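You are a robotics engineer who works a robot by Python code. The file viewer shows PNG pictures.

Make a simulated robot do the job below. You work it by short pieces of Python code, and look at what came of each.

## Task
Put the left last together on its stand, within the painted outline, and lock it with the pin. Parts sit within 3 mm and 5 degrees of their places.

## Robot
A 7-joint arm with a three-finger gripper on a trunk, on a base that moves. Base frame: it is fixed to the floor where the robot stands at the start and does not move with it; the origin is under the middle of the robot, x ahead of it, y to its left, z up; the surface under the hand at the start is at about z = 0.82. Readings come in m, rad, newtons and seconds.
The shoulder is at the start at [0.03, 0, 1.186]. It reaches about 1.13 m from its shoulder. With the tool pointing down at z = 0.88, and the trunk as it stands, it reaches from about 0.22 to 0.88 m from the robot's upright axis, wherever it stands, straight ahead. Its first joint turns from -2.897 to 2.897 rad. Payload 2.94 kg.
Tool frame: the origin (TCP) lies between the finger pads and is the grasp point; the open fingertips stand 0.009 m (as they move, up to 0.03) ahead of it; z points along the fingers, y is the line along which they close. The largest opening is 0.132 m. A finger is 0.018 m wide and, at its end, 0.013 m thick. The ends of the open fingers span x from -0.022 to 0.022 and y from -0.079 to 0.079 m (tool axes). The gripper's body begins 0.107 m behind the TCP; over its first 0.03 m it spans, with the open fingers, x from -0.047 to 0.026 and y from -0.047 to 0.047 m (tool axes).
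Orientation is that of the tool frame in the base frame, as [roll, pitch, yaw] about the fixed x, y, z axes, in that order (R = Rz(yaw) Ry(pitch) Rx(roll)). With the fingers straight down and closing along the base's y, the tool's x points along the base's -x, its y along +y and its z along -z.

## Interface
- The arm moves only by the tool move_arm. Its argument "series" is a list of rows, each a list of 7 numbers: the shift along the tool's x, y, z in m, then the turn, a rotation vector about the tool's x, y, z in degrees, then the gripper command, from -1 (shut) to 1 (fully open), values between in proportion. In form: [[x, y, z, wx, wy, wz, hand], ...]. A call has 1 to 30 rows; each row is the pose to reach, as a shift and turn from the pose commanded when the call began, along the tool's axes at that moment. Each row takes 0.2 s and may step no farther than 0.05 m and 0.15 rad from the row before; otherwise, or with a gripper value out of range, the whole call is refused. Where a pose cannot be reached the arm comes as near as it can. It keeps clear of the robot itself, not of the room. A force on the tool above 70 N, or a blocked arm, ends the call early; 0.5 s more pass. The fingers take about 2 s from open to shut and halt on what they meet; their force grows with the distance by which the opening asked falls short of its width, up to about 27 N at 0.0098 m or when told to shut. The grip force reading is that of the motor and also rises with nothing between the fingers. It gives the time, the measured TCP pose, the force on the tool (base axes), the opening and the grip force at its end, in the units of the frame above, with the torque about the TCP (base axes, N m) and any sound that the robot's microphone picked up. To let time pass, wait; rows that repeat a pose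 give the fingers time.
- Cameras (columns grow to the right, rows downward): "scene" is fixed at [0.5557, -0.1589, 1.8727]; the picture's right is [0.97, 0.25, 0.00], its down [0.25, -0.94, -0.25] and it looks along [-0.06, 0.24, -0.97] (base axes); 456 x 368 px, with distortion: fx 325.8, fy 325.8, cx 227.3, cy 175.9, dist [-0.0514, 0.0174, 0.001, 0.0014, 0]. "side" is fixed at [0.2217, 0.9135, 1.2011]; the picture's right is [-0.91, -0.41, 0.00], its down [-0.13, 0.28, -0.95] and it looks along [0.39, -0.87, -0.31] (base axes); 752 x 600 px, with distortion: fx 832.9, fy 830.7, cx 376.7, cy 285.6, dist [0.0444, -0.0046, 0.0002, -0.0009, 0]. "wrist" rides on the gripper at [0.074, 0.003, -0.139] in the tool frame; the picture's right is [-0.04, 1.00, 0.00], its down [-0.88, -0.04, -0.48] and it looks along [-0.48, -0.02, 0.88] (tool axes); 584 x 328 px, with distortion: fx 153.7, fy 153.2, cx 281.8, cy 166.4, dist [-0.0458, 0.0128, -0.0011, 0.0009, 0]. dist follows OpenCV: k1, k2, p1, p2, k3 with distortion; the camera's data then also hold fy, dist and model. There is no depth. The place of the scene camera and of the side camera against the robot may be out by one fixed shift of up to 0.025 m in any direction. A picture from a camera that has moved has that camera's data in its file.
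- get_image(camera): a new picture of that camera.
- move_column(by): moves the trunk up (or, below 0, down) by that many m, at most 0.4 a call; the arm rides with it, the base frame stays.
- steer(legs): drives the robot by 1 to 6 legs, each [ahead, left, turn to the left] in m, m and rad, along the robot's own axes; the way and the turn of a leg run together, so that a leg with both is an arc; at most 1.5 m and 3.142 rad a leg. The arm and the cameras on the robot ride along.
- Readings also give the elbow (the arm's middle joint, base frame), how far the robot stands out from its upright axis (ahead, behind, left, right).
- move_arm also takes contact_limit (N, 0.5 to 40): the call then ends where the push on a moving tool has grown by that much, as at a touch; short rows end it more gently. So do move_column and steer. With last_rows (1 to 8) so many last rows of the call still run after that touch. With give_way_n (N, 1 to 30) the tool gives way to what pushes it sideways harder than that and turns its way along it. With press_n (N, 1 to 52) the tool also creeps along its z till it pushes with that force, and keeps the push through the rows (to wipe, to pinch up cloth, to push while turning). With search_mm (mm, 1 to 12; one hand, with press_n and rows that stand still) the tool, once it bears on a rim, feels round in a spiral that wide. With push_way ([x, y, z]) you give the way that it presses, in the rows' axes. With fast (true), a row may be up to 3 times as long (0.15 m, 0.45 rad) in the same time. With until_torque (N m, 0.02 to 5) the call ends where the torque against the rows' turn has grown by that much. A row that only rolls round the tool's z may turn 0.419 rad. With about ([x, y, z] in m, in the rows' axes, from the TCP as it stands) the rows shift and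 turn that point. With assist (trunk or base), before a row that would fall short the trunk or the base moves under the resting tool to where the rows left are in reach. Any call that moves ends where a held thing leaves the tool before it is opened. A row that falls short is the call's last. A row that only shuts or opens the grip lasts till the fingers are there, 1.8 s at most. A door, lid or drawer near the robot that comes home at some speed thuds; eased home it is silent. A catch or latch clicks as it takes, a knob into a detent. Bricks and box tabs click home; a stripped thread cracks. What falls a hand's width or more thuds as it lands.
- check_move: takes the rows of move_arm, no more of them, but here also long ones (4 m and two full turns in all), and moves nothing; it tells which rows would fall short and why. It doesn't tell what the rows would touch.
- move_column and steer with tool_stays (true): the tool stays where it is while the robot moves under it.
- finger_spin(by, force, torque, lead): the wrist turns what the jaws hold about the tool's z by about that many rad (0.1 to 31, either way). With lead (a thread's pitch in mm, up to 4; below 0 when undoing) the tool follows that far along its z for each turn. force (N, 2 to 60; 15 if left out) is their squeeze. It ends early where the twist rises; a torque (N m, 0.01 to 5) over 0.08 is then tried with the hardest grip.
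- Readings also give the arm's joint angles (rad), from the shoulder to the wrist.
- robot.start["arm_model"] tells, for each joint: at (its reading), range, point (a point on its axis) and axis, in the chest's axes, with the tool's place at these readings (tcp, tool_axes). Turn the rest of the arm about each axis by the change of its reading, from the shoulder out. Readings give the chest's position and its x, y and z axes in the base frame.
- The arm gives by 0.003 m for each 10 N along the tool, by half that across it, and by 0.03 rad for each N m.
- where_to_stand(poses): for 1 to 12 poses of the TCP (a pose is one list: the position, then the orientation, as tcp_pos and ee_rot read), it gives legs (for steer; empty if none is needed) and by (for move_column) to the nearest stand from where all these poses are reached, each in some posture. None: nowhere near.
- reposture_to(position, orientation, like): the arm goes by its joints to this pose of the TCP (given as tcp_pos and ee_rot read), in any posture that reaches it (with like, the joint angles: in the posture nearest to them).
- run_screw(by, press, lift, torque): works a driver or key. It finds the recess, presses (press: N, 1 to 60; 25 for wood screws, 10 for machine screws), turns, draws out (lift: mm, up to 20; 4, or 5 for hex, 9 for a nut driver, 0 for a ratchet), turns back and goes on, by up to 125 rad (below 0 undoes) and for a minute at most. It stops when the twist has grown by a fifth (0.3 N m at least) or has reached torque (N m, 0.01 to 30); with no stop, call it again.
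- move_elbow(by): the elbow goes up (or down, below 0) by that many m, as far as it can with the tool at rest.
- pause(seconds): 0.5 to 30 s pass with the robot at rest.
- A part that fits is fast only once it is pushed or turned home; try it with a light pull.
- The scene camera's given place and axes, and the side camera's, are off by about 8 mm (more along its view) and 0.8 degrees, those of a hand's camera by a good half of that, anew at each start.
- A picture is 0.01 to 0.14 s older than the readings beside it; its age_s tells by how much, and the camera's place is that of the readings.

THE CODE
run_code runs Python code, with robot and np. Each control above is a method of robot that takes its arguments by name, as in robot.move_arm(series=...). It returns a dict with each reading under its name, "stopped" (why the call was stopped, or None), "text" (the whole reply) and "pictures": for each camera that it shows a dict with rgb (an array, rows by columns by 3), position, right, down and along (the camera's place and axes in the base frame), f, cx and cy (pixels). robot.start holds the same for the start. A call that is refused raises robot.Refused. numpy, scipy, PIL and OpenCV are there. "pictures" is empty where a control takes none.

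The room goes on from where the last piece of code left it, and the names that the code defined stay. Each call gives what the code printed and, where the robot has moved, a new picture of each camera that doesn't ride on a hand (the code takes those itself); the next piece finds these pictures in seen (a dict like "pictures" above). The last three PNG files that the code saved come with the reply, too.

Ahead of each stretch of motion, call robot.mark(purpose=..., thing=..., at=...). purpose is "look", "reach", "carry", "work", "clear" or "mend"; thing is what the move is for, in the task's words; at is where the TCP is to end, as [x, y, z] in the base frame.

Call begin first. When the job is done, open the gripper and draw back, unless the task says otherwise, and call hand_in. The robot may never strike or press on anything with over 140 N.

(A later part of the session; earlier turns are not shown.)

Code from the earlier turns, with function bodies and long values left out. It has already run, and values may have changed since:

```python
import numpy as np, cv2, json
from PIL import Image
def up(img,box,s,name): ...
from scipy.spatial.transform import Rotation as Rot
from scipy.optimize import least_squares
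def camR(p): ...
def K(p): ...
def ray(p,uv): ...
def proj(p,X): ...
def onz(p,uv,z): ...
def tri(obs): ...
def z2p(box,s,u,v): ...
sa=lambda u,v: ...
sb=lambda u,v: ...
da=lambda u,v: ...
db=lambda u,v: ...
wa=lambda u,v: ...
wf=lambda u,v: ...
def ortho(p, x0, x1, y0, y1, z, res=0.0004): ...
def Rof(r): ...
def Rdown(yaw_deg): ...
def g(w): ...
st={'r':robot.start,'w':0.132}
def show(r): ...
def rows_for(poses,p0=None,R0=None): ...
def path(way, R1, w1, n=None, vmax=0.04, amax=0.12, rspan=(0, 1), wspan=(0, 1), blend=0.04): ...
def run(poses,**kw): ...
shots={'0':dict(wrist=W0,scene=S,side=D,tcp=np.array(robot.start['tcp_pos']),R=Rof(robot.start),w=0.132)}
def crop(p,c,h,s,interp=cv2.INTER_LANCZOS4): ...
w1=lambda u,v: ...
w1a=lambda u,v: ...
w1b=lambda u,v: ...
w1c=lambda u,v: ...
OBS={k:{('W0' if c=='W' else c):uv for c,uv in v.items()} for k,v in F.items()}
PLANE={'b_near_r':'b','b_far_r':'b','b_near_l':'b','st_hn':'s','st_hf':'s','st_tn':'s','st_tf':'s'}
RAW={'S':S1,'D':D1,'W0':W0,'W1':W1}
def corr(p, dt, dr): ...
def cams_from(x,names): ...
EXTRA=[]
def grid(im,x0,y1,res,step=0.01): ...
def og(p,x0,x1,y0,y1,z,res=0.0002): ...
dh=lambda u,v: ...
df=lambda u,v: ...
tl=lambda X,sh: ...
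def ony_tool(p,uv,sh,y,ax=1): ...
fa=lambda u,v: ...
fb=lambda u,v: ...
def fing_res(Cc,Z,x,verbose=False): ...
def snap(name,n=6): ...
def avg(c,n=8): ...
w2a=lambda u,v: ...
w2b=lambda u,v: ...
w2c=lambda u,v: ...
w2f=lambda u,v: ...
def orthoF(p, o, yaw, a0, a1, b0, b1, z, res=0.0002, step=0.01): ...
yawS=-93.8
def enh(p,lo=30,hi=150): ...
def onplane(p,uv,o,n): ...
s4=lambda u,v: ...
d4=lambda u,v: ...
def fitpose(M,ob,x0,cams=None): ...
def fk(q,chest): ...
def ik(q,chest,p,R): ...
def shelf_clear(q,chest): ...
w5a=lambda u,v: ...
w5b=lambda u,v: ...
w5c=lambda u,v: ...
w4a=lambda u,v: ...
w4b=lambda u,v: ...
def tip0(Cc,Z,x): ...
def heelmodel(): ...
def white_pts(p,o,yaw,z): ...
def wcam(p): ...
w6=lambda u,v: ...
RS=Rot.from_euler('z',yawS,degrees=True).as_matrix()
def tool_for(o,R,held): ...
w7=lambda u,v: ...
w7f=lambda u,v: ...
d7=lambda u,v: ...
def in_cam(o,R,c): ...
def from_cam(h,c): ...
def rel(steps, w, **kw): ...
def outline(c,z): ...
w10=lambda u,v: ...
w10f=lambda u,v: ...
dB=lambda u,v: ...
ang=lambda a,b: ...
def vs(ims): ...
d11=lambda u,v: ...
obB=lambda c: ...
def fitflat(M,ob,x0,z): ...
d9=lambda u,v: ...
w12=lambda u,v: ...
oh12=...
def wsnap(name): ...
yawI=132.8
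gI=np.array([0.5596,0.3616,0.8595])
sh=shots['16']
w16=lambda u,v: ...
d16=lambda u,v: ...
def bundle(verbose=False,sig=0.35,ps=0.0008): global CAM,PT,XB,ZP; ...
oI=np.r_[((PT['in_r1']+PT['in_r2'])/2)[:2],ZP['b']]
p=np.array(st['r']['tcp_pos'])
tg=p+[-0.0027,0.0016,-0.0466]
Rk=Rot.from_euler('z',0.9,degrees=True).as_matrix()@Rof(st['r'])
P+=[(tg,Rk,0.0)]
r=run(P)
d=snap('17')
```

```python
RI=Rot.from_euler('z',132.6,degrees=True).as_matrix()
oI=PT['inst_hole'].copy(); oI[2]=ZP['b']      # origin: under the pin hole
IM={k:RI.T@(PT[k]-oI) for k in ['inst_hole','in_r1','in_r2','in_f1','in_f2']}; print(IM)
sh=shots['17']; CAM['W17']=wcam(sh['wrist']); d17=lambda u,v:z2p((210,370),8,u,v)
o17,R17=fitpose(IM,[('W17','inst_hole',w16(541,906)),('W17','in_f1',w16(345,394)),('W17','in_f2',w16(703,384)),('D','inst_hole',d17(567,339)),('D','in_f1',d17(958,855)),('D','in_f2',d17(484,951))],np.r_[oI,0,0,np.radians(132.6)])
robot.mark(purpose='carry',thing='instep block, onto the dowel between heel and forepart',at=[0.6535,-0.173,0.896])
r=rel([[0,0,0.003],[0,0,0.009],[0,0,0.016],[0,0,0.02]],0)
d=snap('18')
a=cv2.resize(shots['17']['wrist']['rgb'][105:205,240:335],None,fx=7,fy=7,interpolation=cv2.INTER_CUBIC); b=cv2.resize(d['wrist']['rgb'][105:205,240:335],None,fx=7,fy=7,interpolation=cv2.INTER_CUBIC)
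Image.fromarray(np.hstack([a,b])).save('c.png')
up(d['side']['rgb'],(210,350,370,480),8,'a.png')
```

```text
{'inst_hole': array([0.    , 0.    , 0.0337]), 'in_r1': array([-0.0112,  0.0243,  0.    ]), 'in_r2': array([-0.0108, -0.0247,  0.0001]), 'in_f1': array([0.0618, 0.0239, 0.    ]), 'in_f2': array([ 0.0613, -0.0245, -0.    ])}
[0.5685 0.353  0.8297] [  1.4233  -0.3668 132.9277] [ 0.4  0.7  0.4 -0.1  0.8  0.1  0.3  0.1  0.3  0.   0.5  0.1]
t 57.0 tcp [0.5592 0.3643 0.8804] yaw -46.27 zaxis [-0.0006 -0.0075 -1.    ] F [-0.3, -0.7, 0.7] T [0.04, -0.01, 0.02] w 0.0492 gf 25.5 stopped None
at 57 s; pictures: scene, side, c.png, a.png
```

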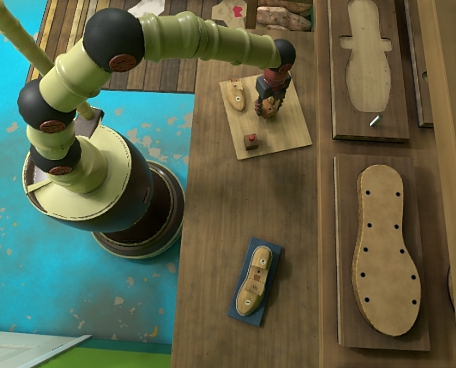

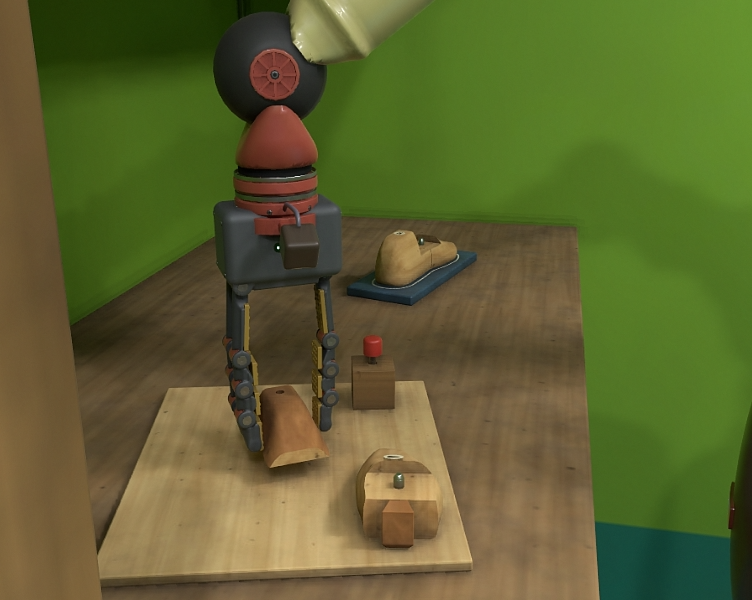

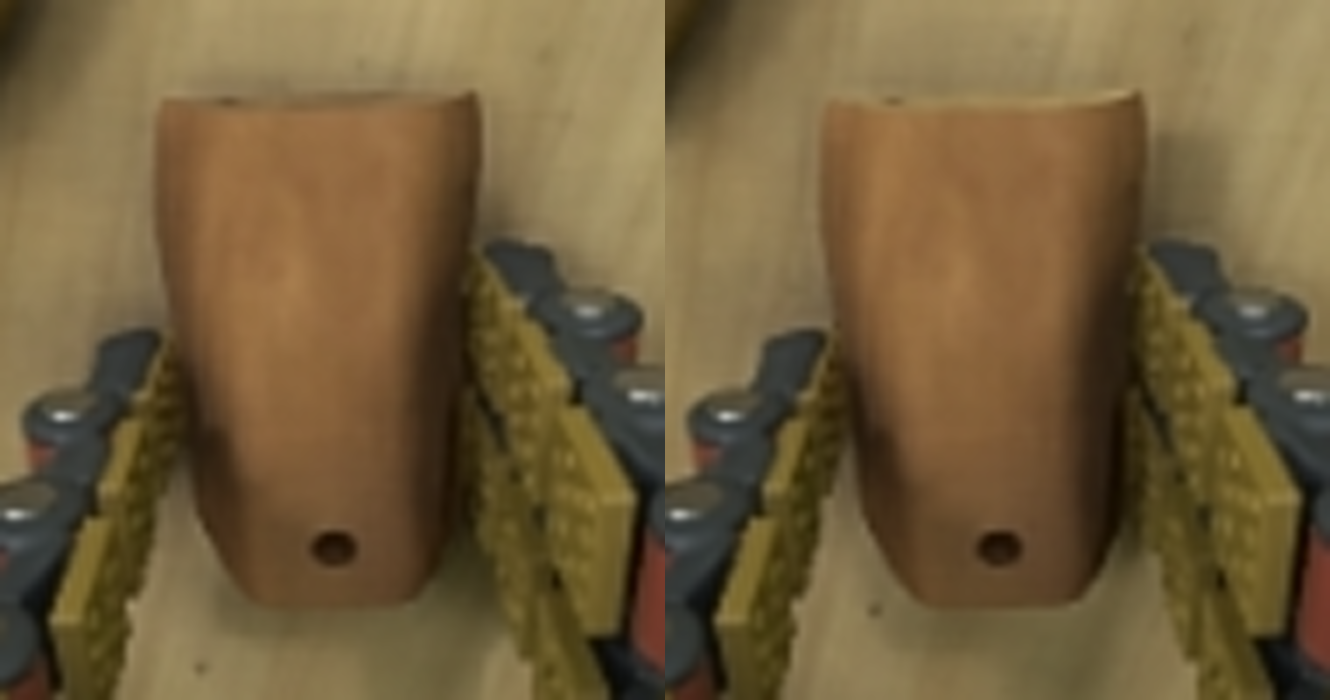

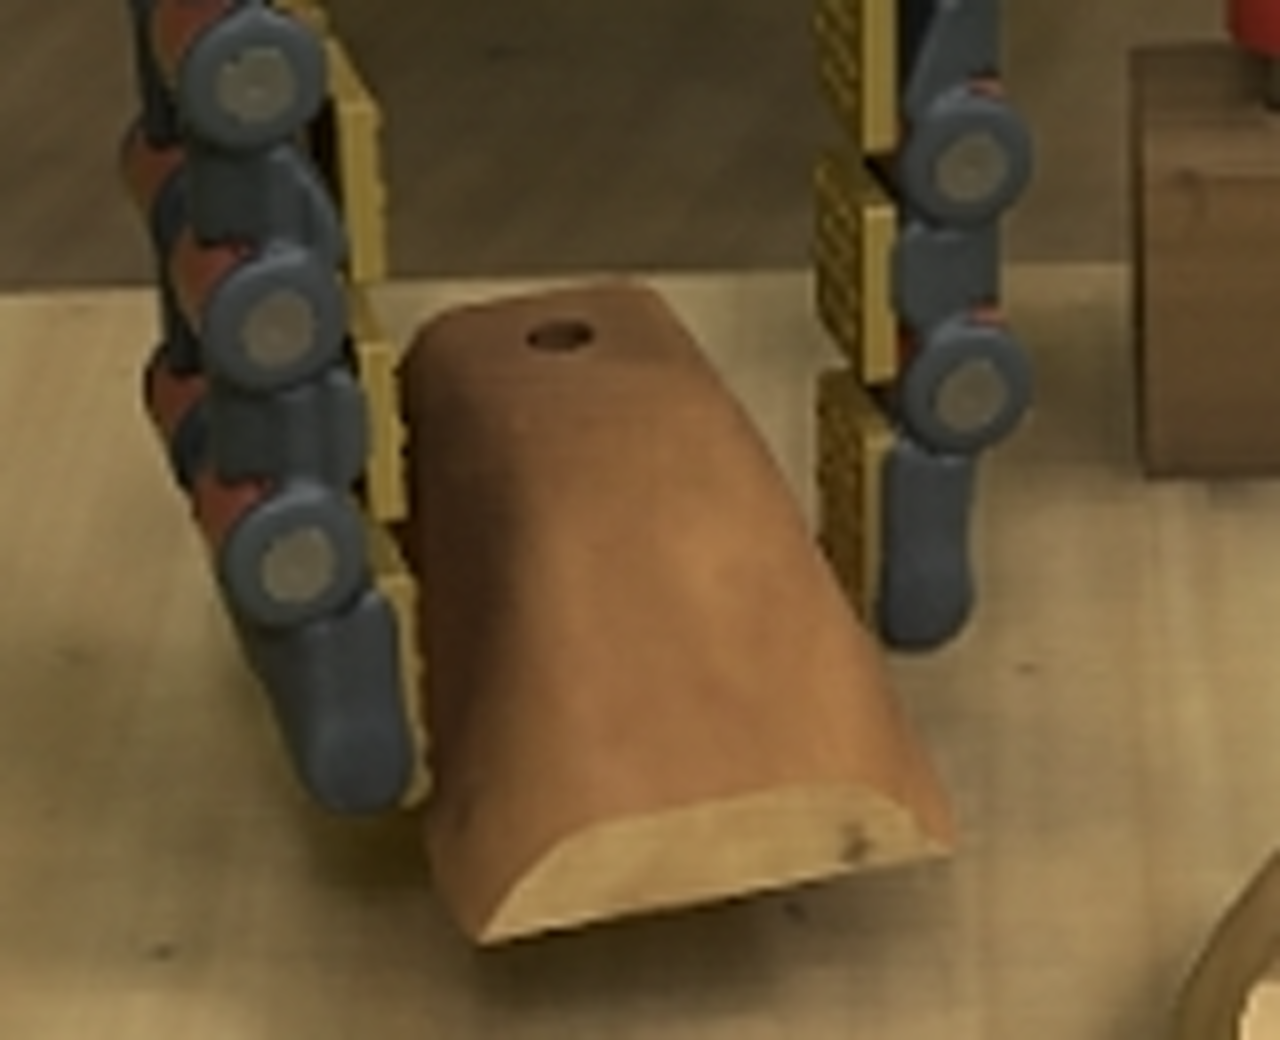

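```python
sh=shots['17']; It=(sh['R'].T@(o17-sh['tcp']),sh['R'].T@R17); Ic=in_cam(o17,R17,CAM['W17']); print(It)
hole=np.r_[(oh12+RS@np.array([-0.0258,0,0]))[:2],ZP['s']+0.0322]
pT,RT=tool_for(hole,RS,It); print(pT,RT[:,2])
hov=pT+RS@np.array([0.007,0,0.016])
p=np.array(st['r']['tcp_pos'])
P=path([p+[0.012,-0.012,0.062],[hov[0],hov[1],0.947],hov],RT,0,vmax=0.037,amax=0.148,rspan=(0.04,0.88),blend=0.025); print(len(P))
ck=robot.check_move(series=rows_for(P))['text']; print(ck)
if 'every row' in ck:
    r=run(P); print(r['joint angles'])
    d=snap('19')
    up(d['side']['rgb'],(335,190,495,315),7,'b.png')
    up(d['wrist']['rgb'],(220,20,360,250),6,'c.png')
```

```text
(array([-0.015 , -0.0002,  0.0314]), array([[ 0.9999,  0.0117, -0.0127],
       [ 0.0119, -0.9997,  0.0222],
       [-0.0124, -0.0223, -0.9997]]))
[ 0.6537 -0.174   0.8955] [-0.0214  0.0139 -0.9997]
25
every row is in reach
t 62.9 tcp [ 0.6492 -0.1833  0.9091] yaw 86.84 zaxis [-0.0247  0.0174 -0.9995] F [0.1, -0.6, 1.4] T [-0.12, -0.05, 0.01] w 0.0492 gf 25.5 stopped None
[0.291, 0.408, 0.393, 1.339, 0.01, 1.023, -1.812]
at 63 s; pictures: scene, side, b.png, c.png
```

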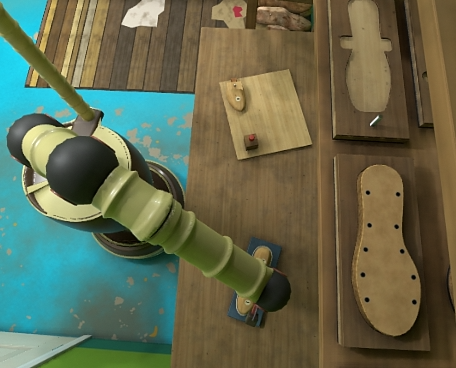

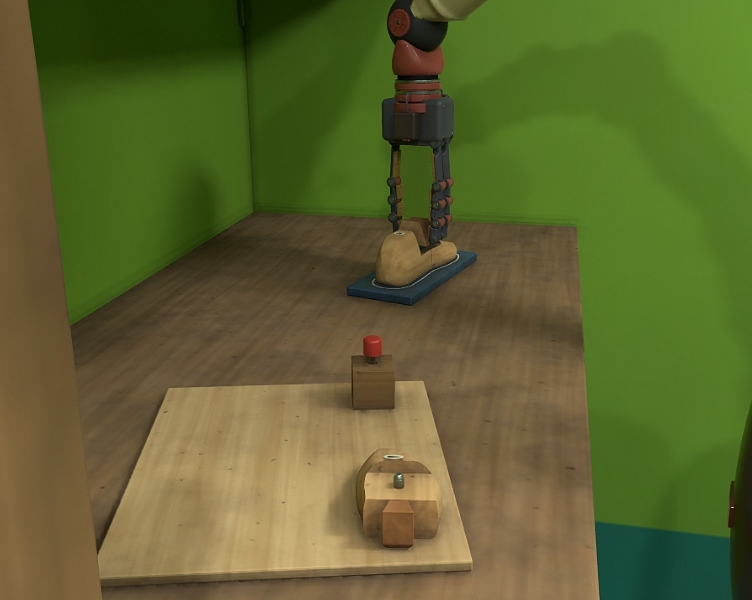

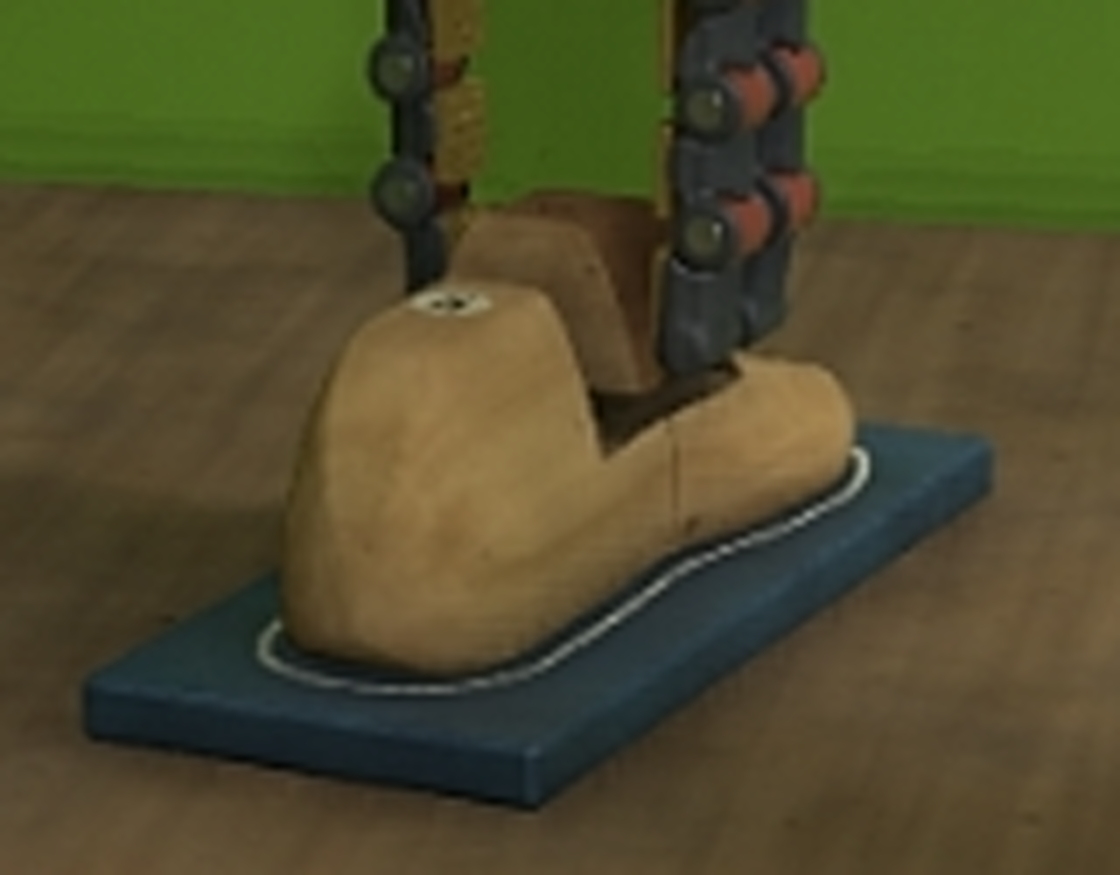

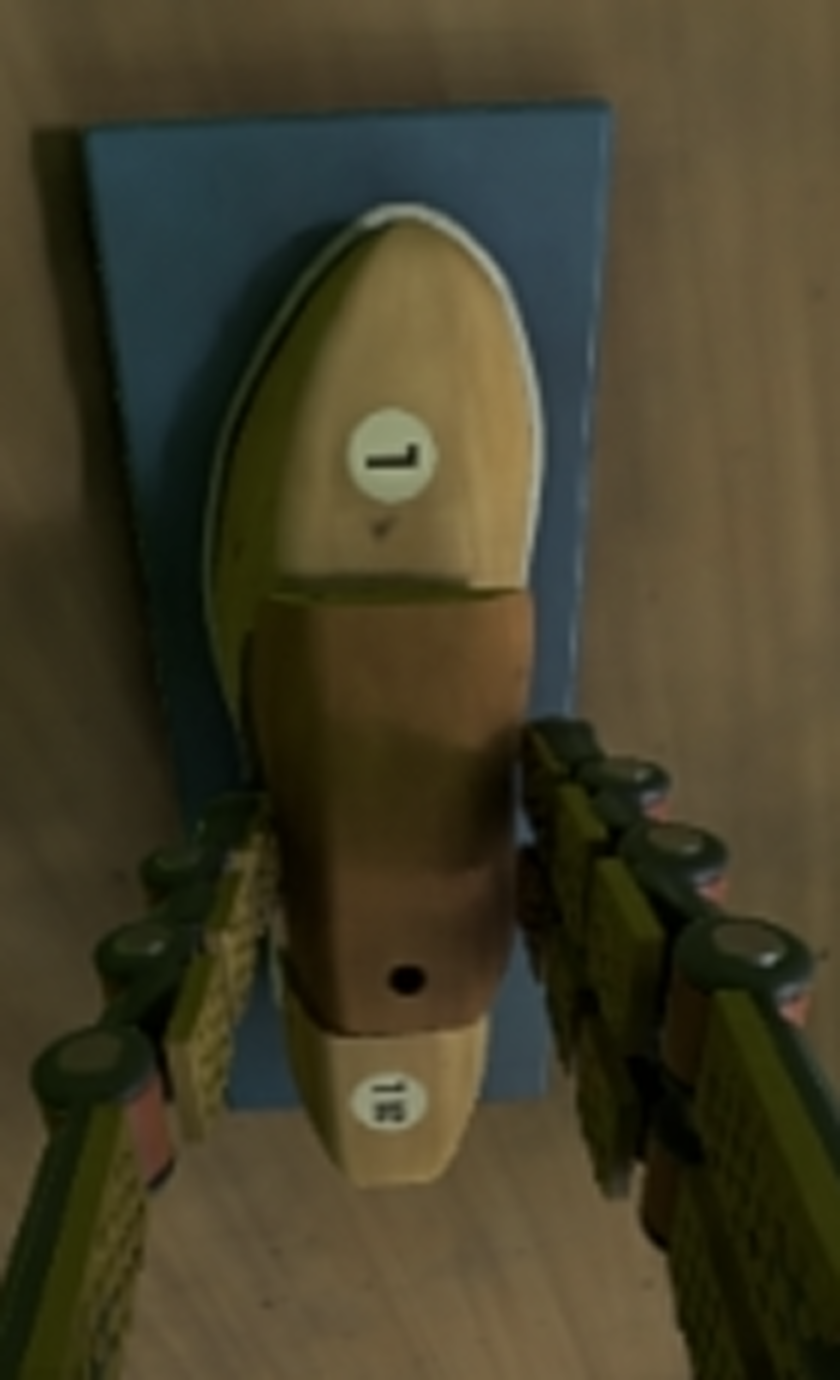

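```python
def blob(p,uv,r,dark=False):
    # centre of a label (convex hull of the bright disc) or of a dark hole, to sub-pixel
    s=8; x0,y0=int(round(uv[0]))-r,int(round(uv[1]))-r
    im=cv2.resize(p['rgb'][y0:y0+2*r+1,x0:x0+2*r+1].astype(np.float32),None,fx=s,fy=s,interpolation=cv2.INTER_CUBIC)
    v=-im.sum(2) if dark else im[...,2]
    bg=np.median(np.r_[v[0],v[-1],v[:,0],v[:,-1]]); hi=np.percentile(v,99 if dark else 92)
    m=(v>(bg+hi)/2).astype(np.uint8); n,lab,stt,cen=cv2.connectedComponentsWithStats(m); i=1+np.argmax(stt[1:,4])
    h=cv2.convexHull(np.argwhere(lab==i)[:,::-1].astype(np.int32)); M=cv2.moments(h)
    return z2p((x0,y0),s,M['m10']/M['m00'],M['m01']/M['m00'])
w14=lambda u,v:z2p((220,20),6,u,v)
for n in ['12','15','19']: RAW['W'+n]=shots[n]['wrist']
W12,W15,W19=RAW['W12'],RAW['W15'],RAW['W19']
OBS['L_hl']=dict(D=d9(450,232),W12=blob(W12,w12(297,119),16),W15=blob(W15,w14(215,198),21),W19=blob(W19,w14(389,1102),9))
OBS['L_fl']=dict(W15=blob(W15,w14(398,1015),10),W19=blob(W19,w14(392,456),11))
OBS['L_hole']=dict(W12=blob(W12,w12(376,392),7,True),W15=blob(W15,w14(314,497),7,True))
OBS['L_kn']=dict(W15=w14(398,971),W19=w14(382,527))
OBS['st_tf']['W19']=w14(86,135);OBS['st_tn']['W19']=w14(611,107);OBS['st_hn']['W19']=w14(545,1099);OBS['st_tn']['W15']=w14(270,1147)
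for k in ['L_hl','L_fl','L_hole']: print(k,OBS[k])
bundle()
for k in ['L_hl','L_fl','L_hole','L_kn','st_tf','st_tn','st_hn']: print(k,PT[k],RS.T@(PT[k]-PT['L_hole']),{c:tuple(np.round(proj(CAM[c],PT[k])-uv,1).tolist()) for c,uv in OBS[k].items()})
print('hole px now/before',blob(W19,w14(406,980),6,True),blob(shots['17']['wrist'],w16(541,906),6,True))
CAM['W17']=wcam(shots['17']['wrist'])
o19,R19=from_cam(Ic,CAM['W19']); print('block vs hole',RS.T@(o19-PT['L_hole']),Rot.from_matrix(RS.T@R19).as_euler('xyz',degrees=True))
vs([orthoF(CAM['W15'],PT['L_hole'],yawS,-0.02,0.075,-0.032,0.032,PT['L_hole'][2],0.0001,0.005),np.clip(orthoF(CAM['W19'],PT['L_hole'],yawS,-0.02,0.075,-0.032,0.032,o19[2],0.0001,0.005)*1.6,0,255).astype(np.uint8)]).save('a.png')
```

```text
L_hl {'D': array([398.8571, 232.7143]), 'W12': array([261.8796,  56.5353]), 'W15': array([255.7708,  52.1524]), 'W19': array([284.4488, 203.1303])}
L_fl {'W15': array([285.8809, 189.498 ]), 'W19': array([284.963,  95.349])}
L_hole {'W12': array([273.2012,  95.5878]), 'W15': array([272.2005, 102.4921])}
cost 90.72833524465972 wrist [-0.004  -0.0044 -0.0019] [-0.1379 -0.1644 -0.1256] {'t': np.float64(0.82), 'b': np.float64(0.8286310303777983), 's': np.float64(0.8323166736962528)}
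{'W0': [0.6, -0.3, 0.8], 'W1': [0.0, -1.1, -0.5], 'W2': [-0.5, -0.2, -0.5], 'W4': [-0.2, -0.2, -0.0], 'W5': [-0.4, -0.8, -0.6], 'W7': [-0.0, 0.6, 1.8], 'W10': [-0.1, -0.4, -0.2], 'W16': [0.9, 0.3, -0.0], 'W12': [0.7, -0.0, -0.0], 'W15': [0.5, 0.1, -0.5], 'W19': [-0.8, -0.0, 0.1]}
L_hl [ 0.6565 -0.1286  0.8998] [-0.0299 -0.0004  0.0308] {'D': (0.3, 0.2), 'W12': (0.0, -0.0), 'W15': (0.1, 0.0), 'W19': (0.2, 0.1)}
L_fl [ 0.6435 -0.2506  0.863 ] [ 0.0927 -0.0053 -0.006 ] {'W15': (0.1, -0.0), 'W19': (0.1, 0.0)}
L_hole [ 0.6549 -0.1584  0.8689] [0. 0. 0.] {'W12': (0.1, 0.0), 'W15': (-0.1, -0.0)}
L_kn [ 0.6465 -0.2385  0.8651] [ 0.0805 -0.0031 -0.0038] {'W15': (0.1, -0.0), 'W19': (0.1, 0.0)}
st_tf [ 0.6941 -0.3094  0.8325] [ 0.148   0.049  -0.0364] {'S': (-0.2, -0.0), 'D': (-0.2, 0.6), 'W0': (0.3, -0.3), 'W1': (-0.0, 0.1), 'W5': (0.2, -0.5), 'W7': (0.1, 0.1), 'W19': (0.1, -0.3)}
st_tn [ 0.597  -0.3037  0.8322] [ 0.1488 -0.0482 -0.0367] {'S': (0.3, 0.2), 'D': (0.0, -0.0), 'W0': (-0.8, 0.5), 'W7': (-0.2, 0.3), 'W19': (-0.1, 0.1), 'W15': (-0.3, -0.1)}
st_hn [ 0.6124 -0.0617  0.8323] [-0.0937 -0.0489 -0.0366] {'S': (-0.2, 0.1), 'D': (-0.2, 0.1), 'W1': (-0.2, -0.0), 'W5': (0.0, 0.1), 'W7': (-0.2, -0.1), 'W19': (-0.3, -0.1)}
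hole px now/before [287.4341 182.8476] [287.2523 182.8478]
block vs hole [ 0.0097 -0.0043  0.0096] [-0.1722  0.1438 -0.274 ]
at 63 s; pictures: a.png
```

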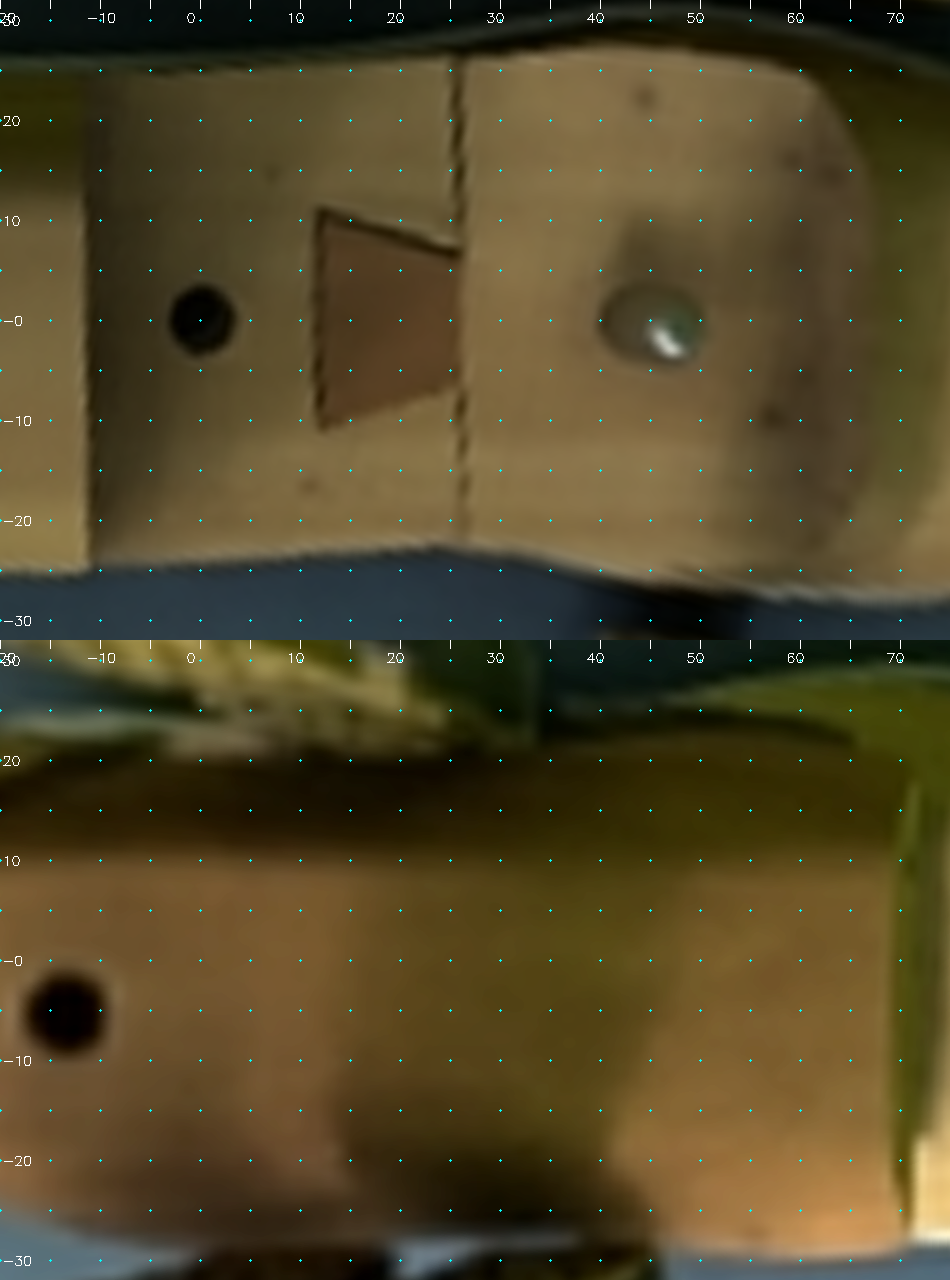

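```python
zSh=ZP['s']+0.0325
holeW=(onz(CAM['W15'],OBS['L_hole']['W15'],zSh)+onz(CAM['W12'],OBS['L_hole']['W12'],zSh))/2; print(holeW)
def block_now(c):
    o,R=from_cam(Ic,c)
    pts={'inst_hole':blob(c,w14(406,980),6,True),'in_f1':w16(345,394),'in_f2':w16(703,384)}
    return {k:onz(c,uv,(o+R@IM[k])[2])-R@IM[k] for k,uv in pts.items()},o,R
def last_shift(c):
    # how far this picture's pose is off, from the two labels
    e=[]
    for k,r_ in [('L_hl',9),('L_fl',11)]:
        e.append(onz(c,blob(c,proj(c,PT[k]),r_),PT[k][2])-PT[k])
    return e
b,o,R=block_now(CAM['W19']); print({k:np.round(RS.T@(v-holeW)*1000,1) for k,v in b.items()},[np.round(RS.T@e*1000,1) for e in last_shift(CAM['W19'])])
off=RS.T@(np.mean(list(b.values()),0)-holeW)
dl=RS@np.array([-(off[0]-0.001),-off[1],0])
r=rel([dl*0.35,dl*0.8,dl+[0,0,-0.001],dl+[0,0,-0.001]],0)
c=wsnap('20'); b,o,R=block_now(c); print({k:np.round(RS.T@(v-holeW)*1000,1) for k,v in b.items()},[np.round(RS.T@e*1000,1) for e in last_shift(c)],Rot.from_matrix(RS.T@R).as_euler('xyz',degrees=True))
up(c['rgb'],(220,20,360,250),6,'c.png')
up(robot.get_image(camera='side')['pictures']['side']['rgb'],(370,205,470,295),12,'b.png')
```

```text
[ 0.6546 -0.1587  0.8648]
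{'inst_hole': array([10.3, -3.8, 13.7]), 'in_f1': array([ 9.4, -3.6, 13.7]), 'in_f2': array([ 9.6, -3.1, 13.7])} [array([0.3, 0.2, 0. ]), array([0. , 0.1, 0. ])]
t 64.2 tcp [ 0.655  -0.1727  0.9076] yaw 86.84 zaxis [-0.0167  0.0169 -0.9997] F [-0.4, -1.1, -0.4] T [-0.02, -0.02, 0.01] w 0.0483 gf 24.2 stopped None
{'inst_hole': array([-0.1,  0. , 12.6]), 'in_f1': array([-1.6,  1.2, 12.6]), 'in_f2': array([-1.4,  1.7, 12.6])} [array([-1.8,  1.2,  0. ]), array([-0.7,  1.2,  0. ])] [ 0.2     0.4784 -0.1621]
at 64 s; pictures: scene, side, c.png, b.png
```

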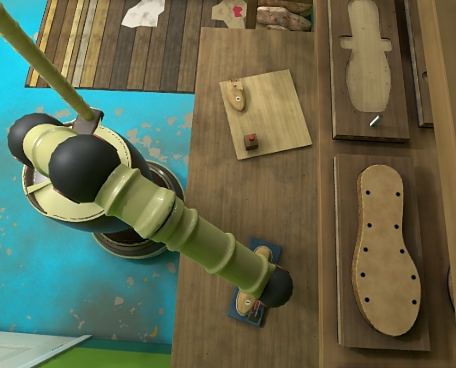

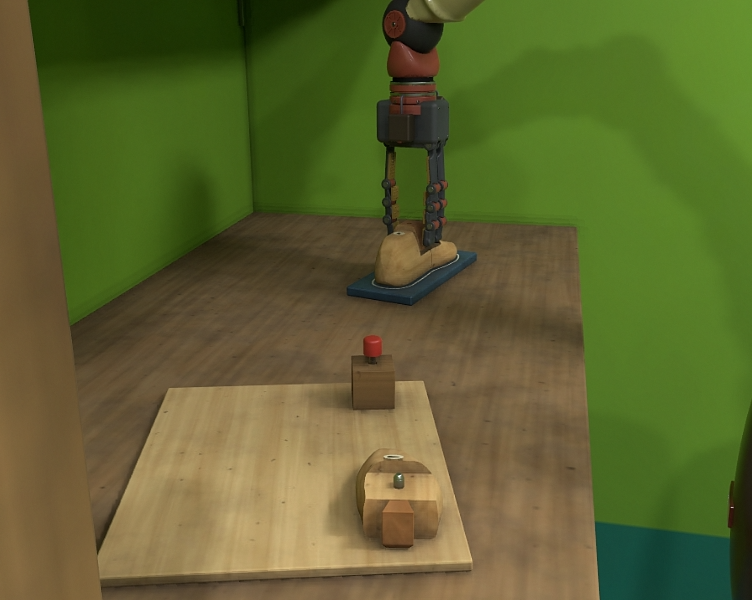

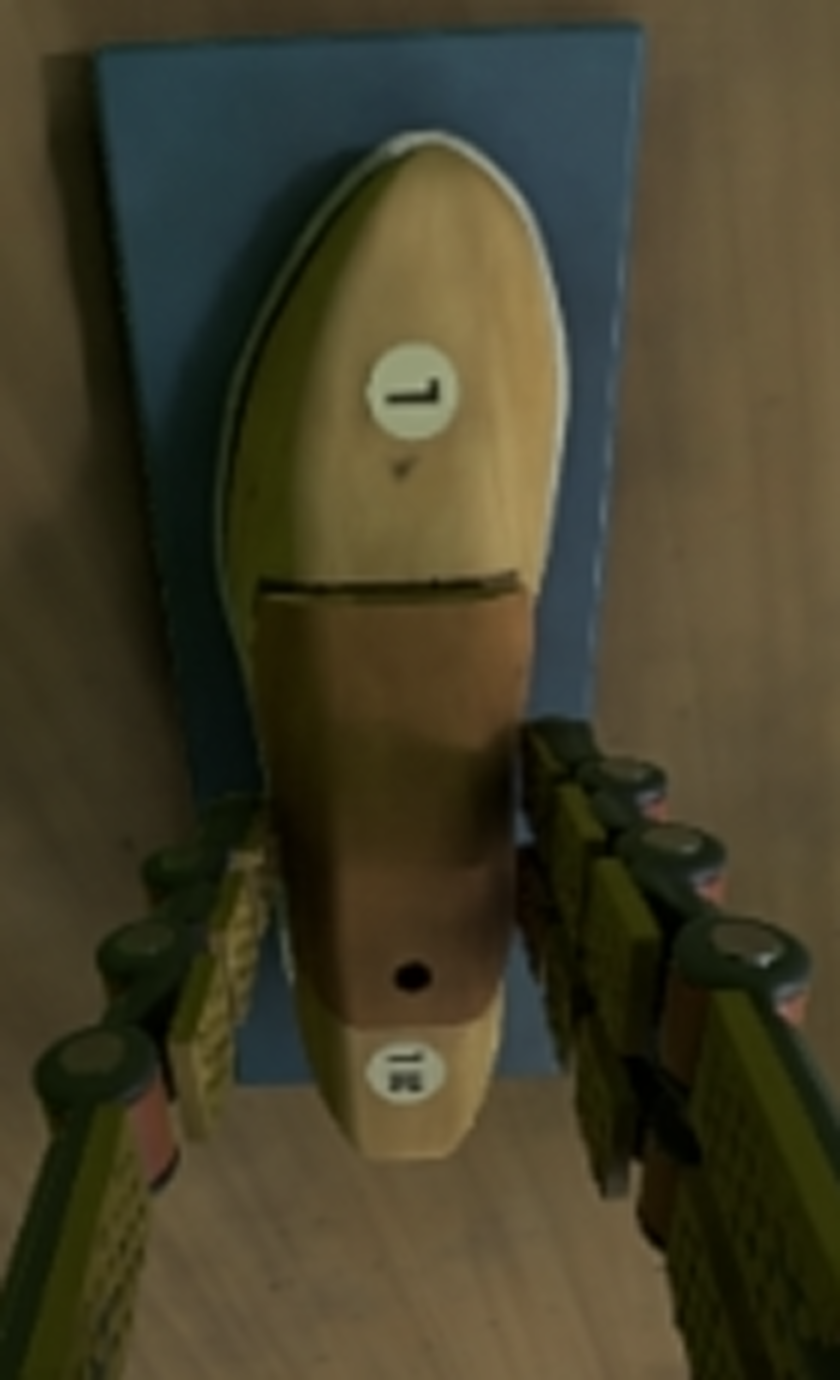

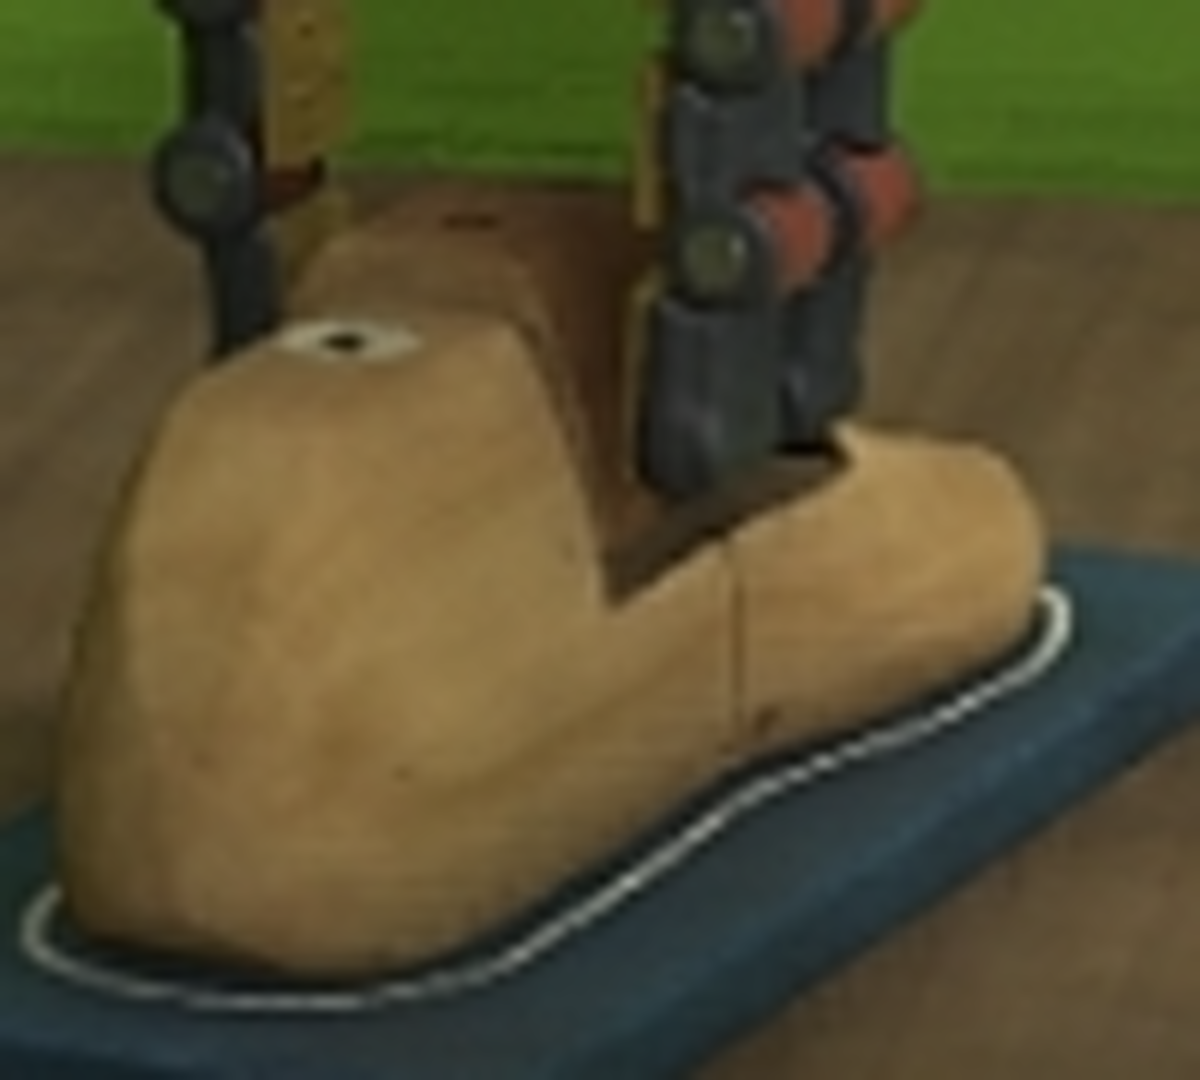

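```python
d=snap('20'); print('width',robot.get_image(camera='wrist').get('width'))
# tie this picture to the last by its labels and the stand's corners
c0=wcam(d['wrist'])
ref=[(PT['L_hl'],blob(c0,w14(405,1073),9)),(PT['L_fl'],blob(c0,w14(413,391),11)),(PT['st_tf'],w14(96,56)),(PT['st_tn'],w14(643,29)),(PT['L_kn'],w14(403,467))]
def tie(c0,ref):
    f=lambda x:np.r_[np.concatenate([(proj(corr(c0,x[:3],x[3:]),X)-uv)/0.3 for X,uv in ref]),x[:3]/0.0015,x[3:]/0.002]
    s=least_squares(f,np.zeros(6),x_scale=0.001); print('tie',np.round(s.x*1000,1),np.round(s.fun[:-6]*0.3,1)); return corr(c0,s.x[:3],s.x[3:])
CAM['W20']=c=tie(c0,ref)
up(c['rgb'],(250,105,320,205),12,'c.png')
im=np.clip(c['rgb'].astype(float)*1.8,0,255).astype(np.uint8); im0=np.clip(W19['rgb'].astype(float)*1.8,0,255).astype(np.uint8)
Image.fromarray(np.hstack([cv2.resize(i[105:205,250:320],None,fx=11,fy=11,interpolation=cv2.INTER_CUBIC) for i in (im0,im)])).save('c.png')
Image.fromarray(np.hstack([cv2.resize(np.clip(i['side']['rgb'][210:265,390:445]*1.6,0,255).astype(np.uint8),None,fx=14,fy=14,interpolation=cv2.INTER_CUBIC) for i in (shots['19'],d)])).save('b.png')
```

```text
width None
tie [ 1.1 -0.9  0.5  0.7  0.1  0.3] [ 0.  -0.2  0.1  0.  -0.  -0.1  0.   0.  -0.   0.1]
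at 64 s; pictures: c.png, b.png
```

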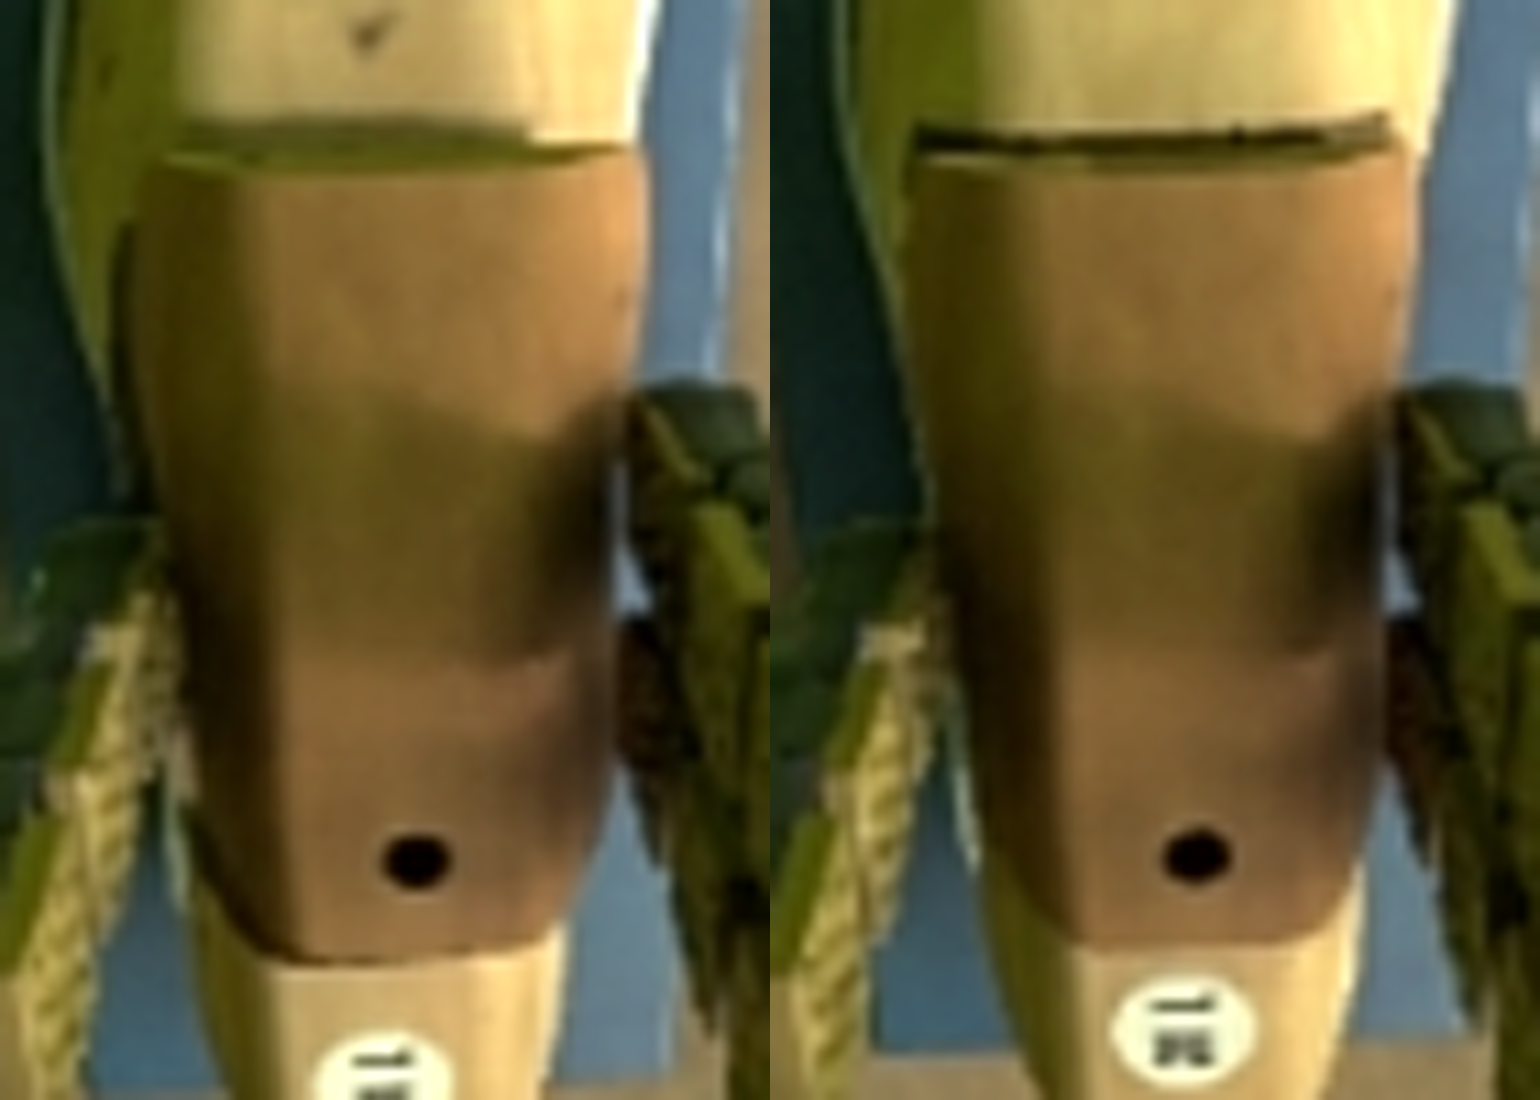

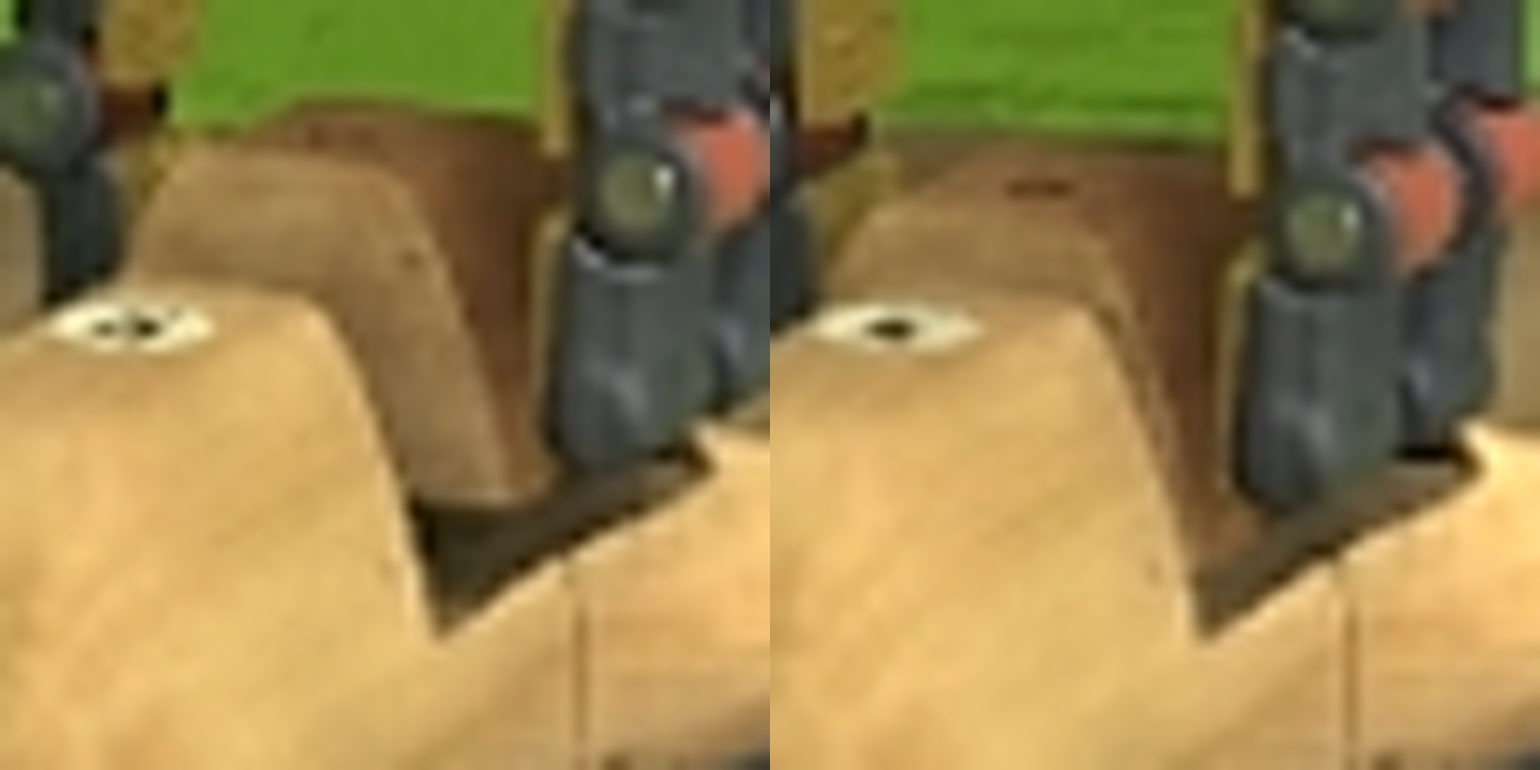

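```python
dl=RS@np.array([0.0002,0.0004,0])
r=rel([dl+[0,0,-z] for z in np.linspace(0.002,0.015,7)],0,contact_limit=6)
d=snap('21')
up(np.clip(d['wrist']['rgb']*1.5,0,255).astype(np.uint8),(230,60,345,225),7,'c.png')
up(d['side']['rgb'],(370,205,470,295),12,'b.png')
```

```text
t 66.1 tcp [ 0.655  -0.1737  0.9001] yaw 86.84 zaxis [-0.0167  0.0169 -0.9997] F [0.0, 0.4, -0.4] T [-0.02, 0.02, -0.01] w 0.0483 gf 23.7 stopped stopped in row 7: the force on the tool changed by as much as was asked; the commanded pose now lies on the row's line, as far along as the tool got
at 66 s; pictures: scene, side, c.png, b.png
```

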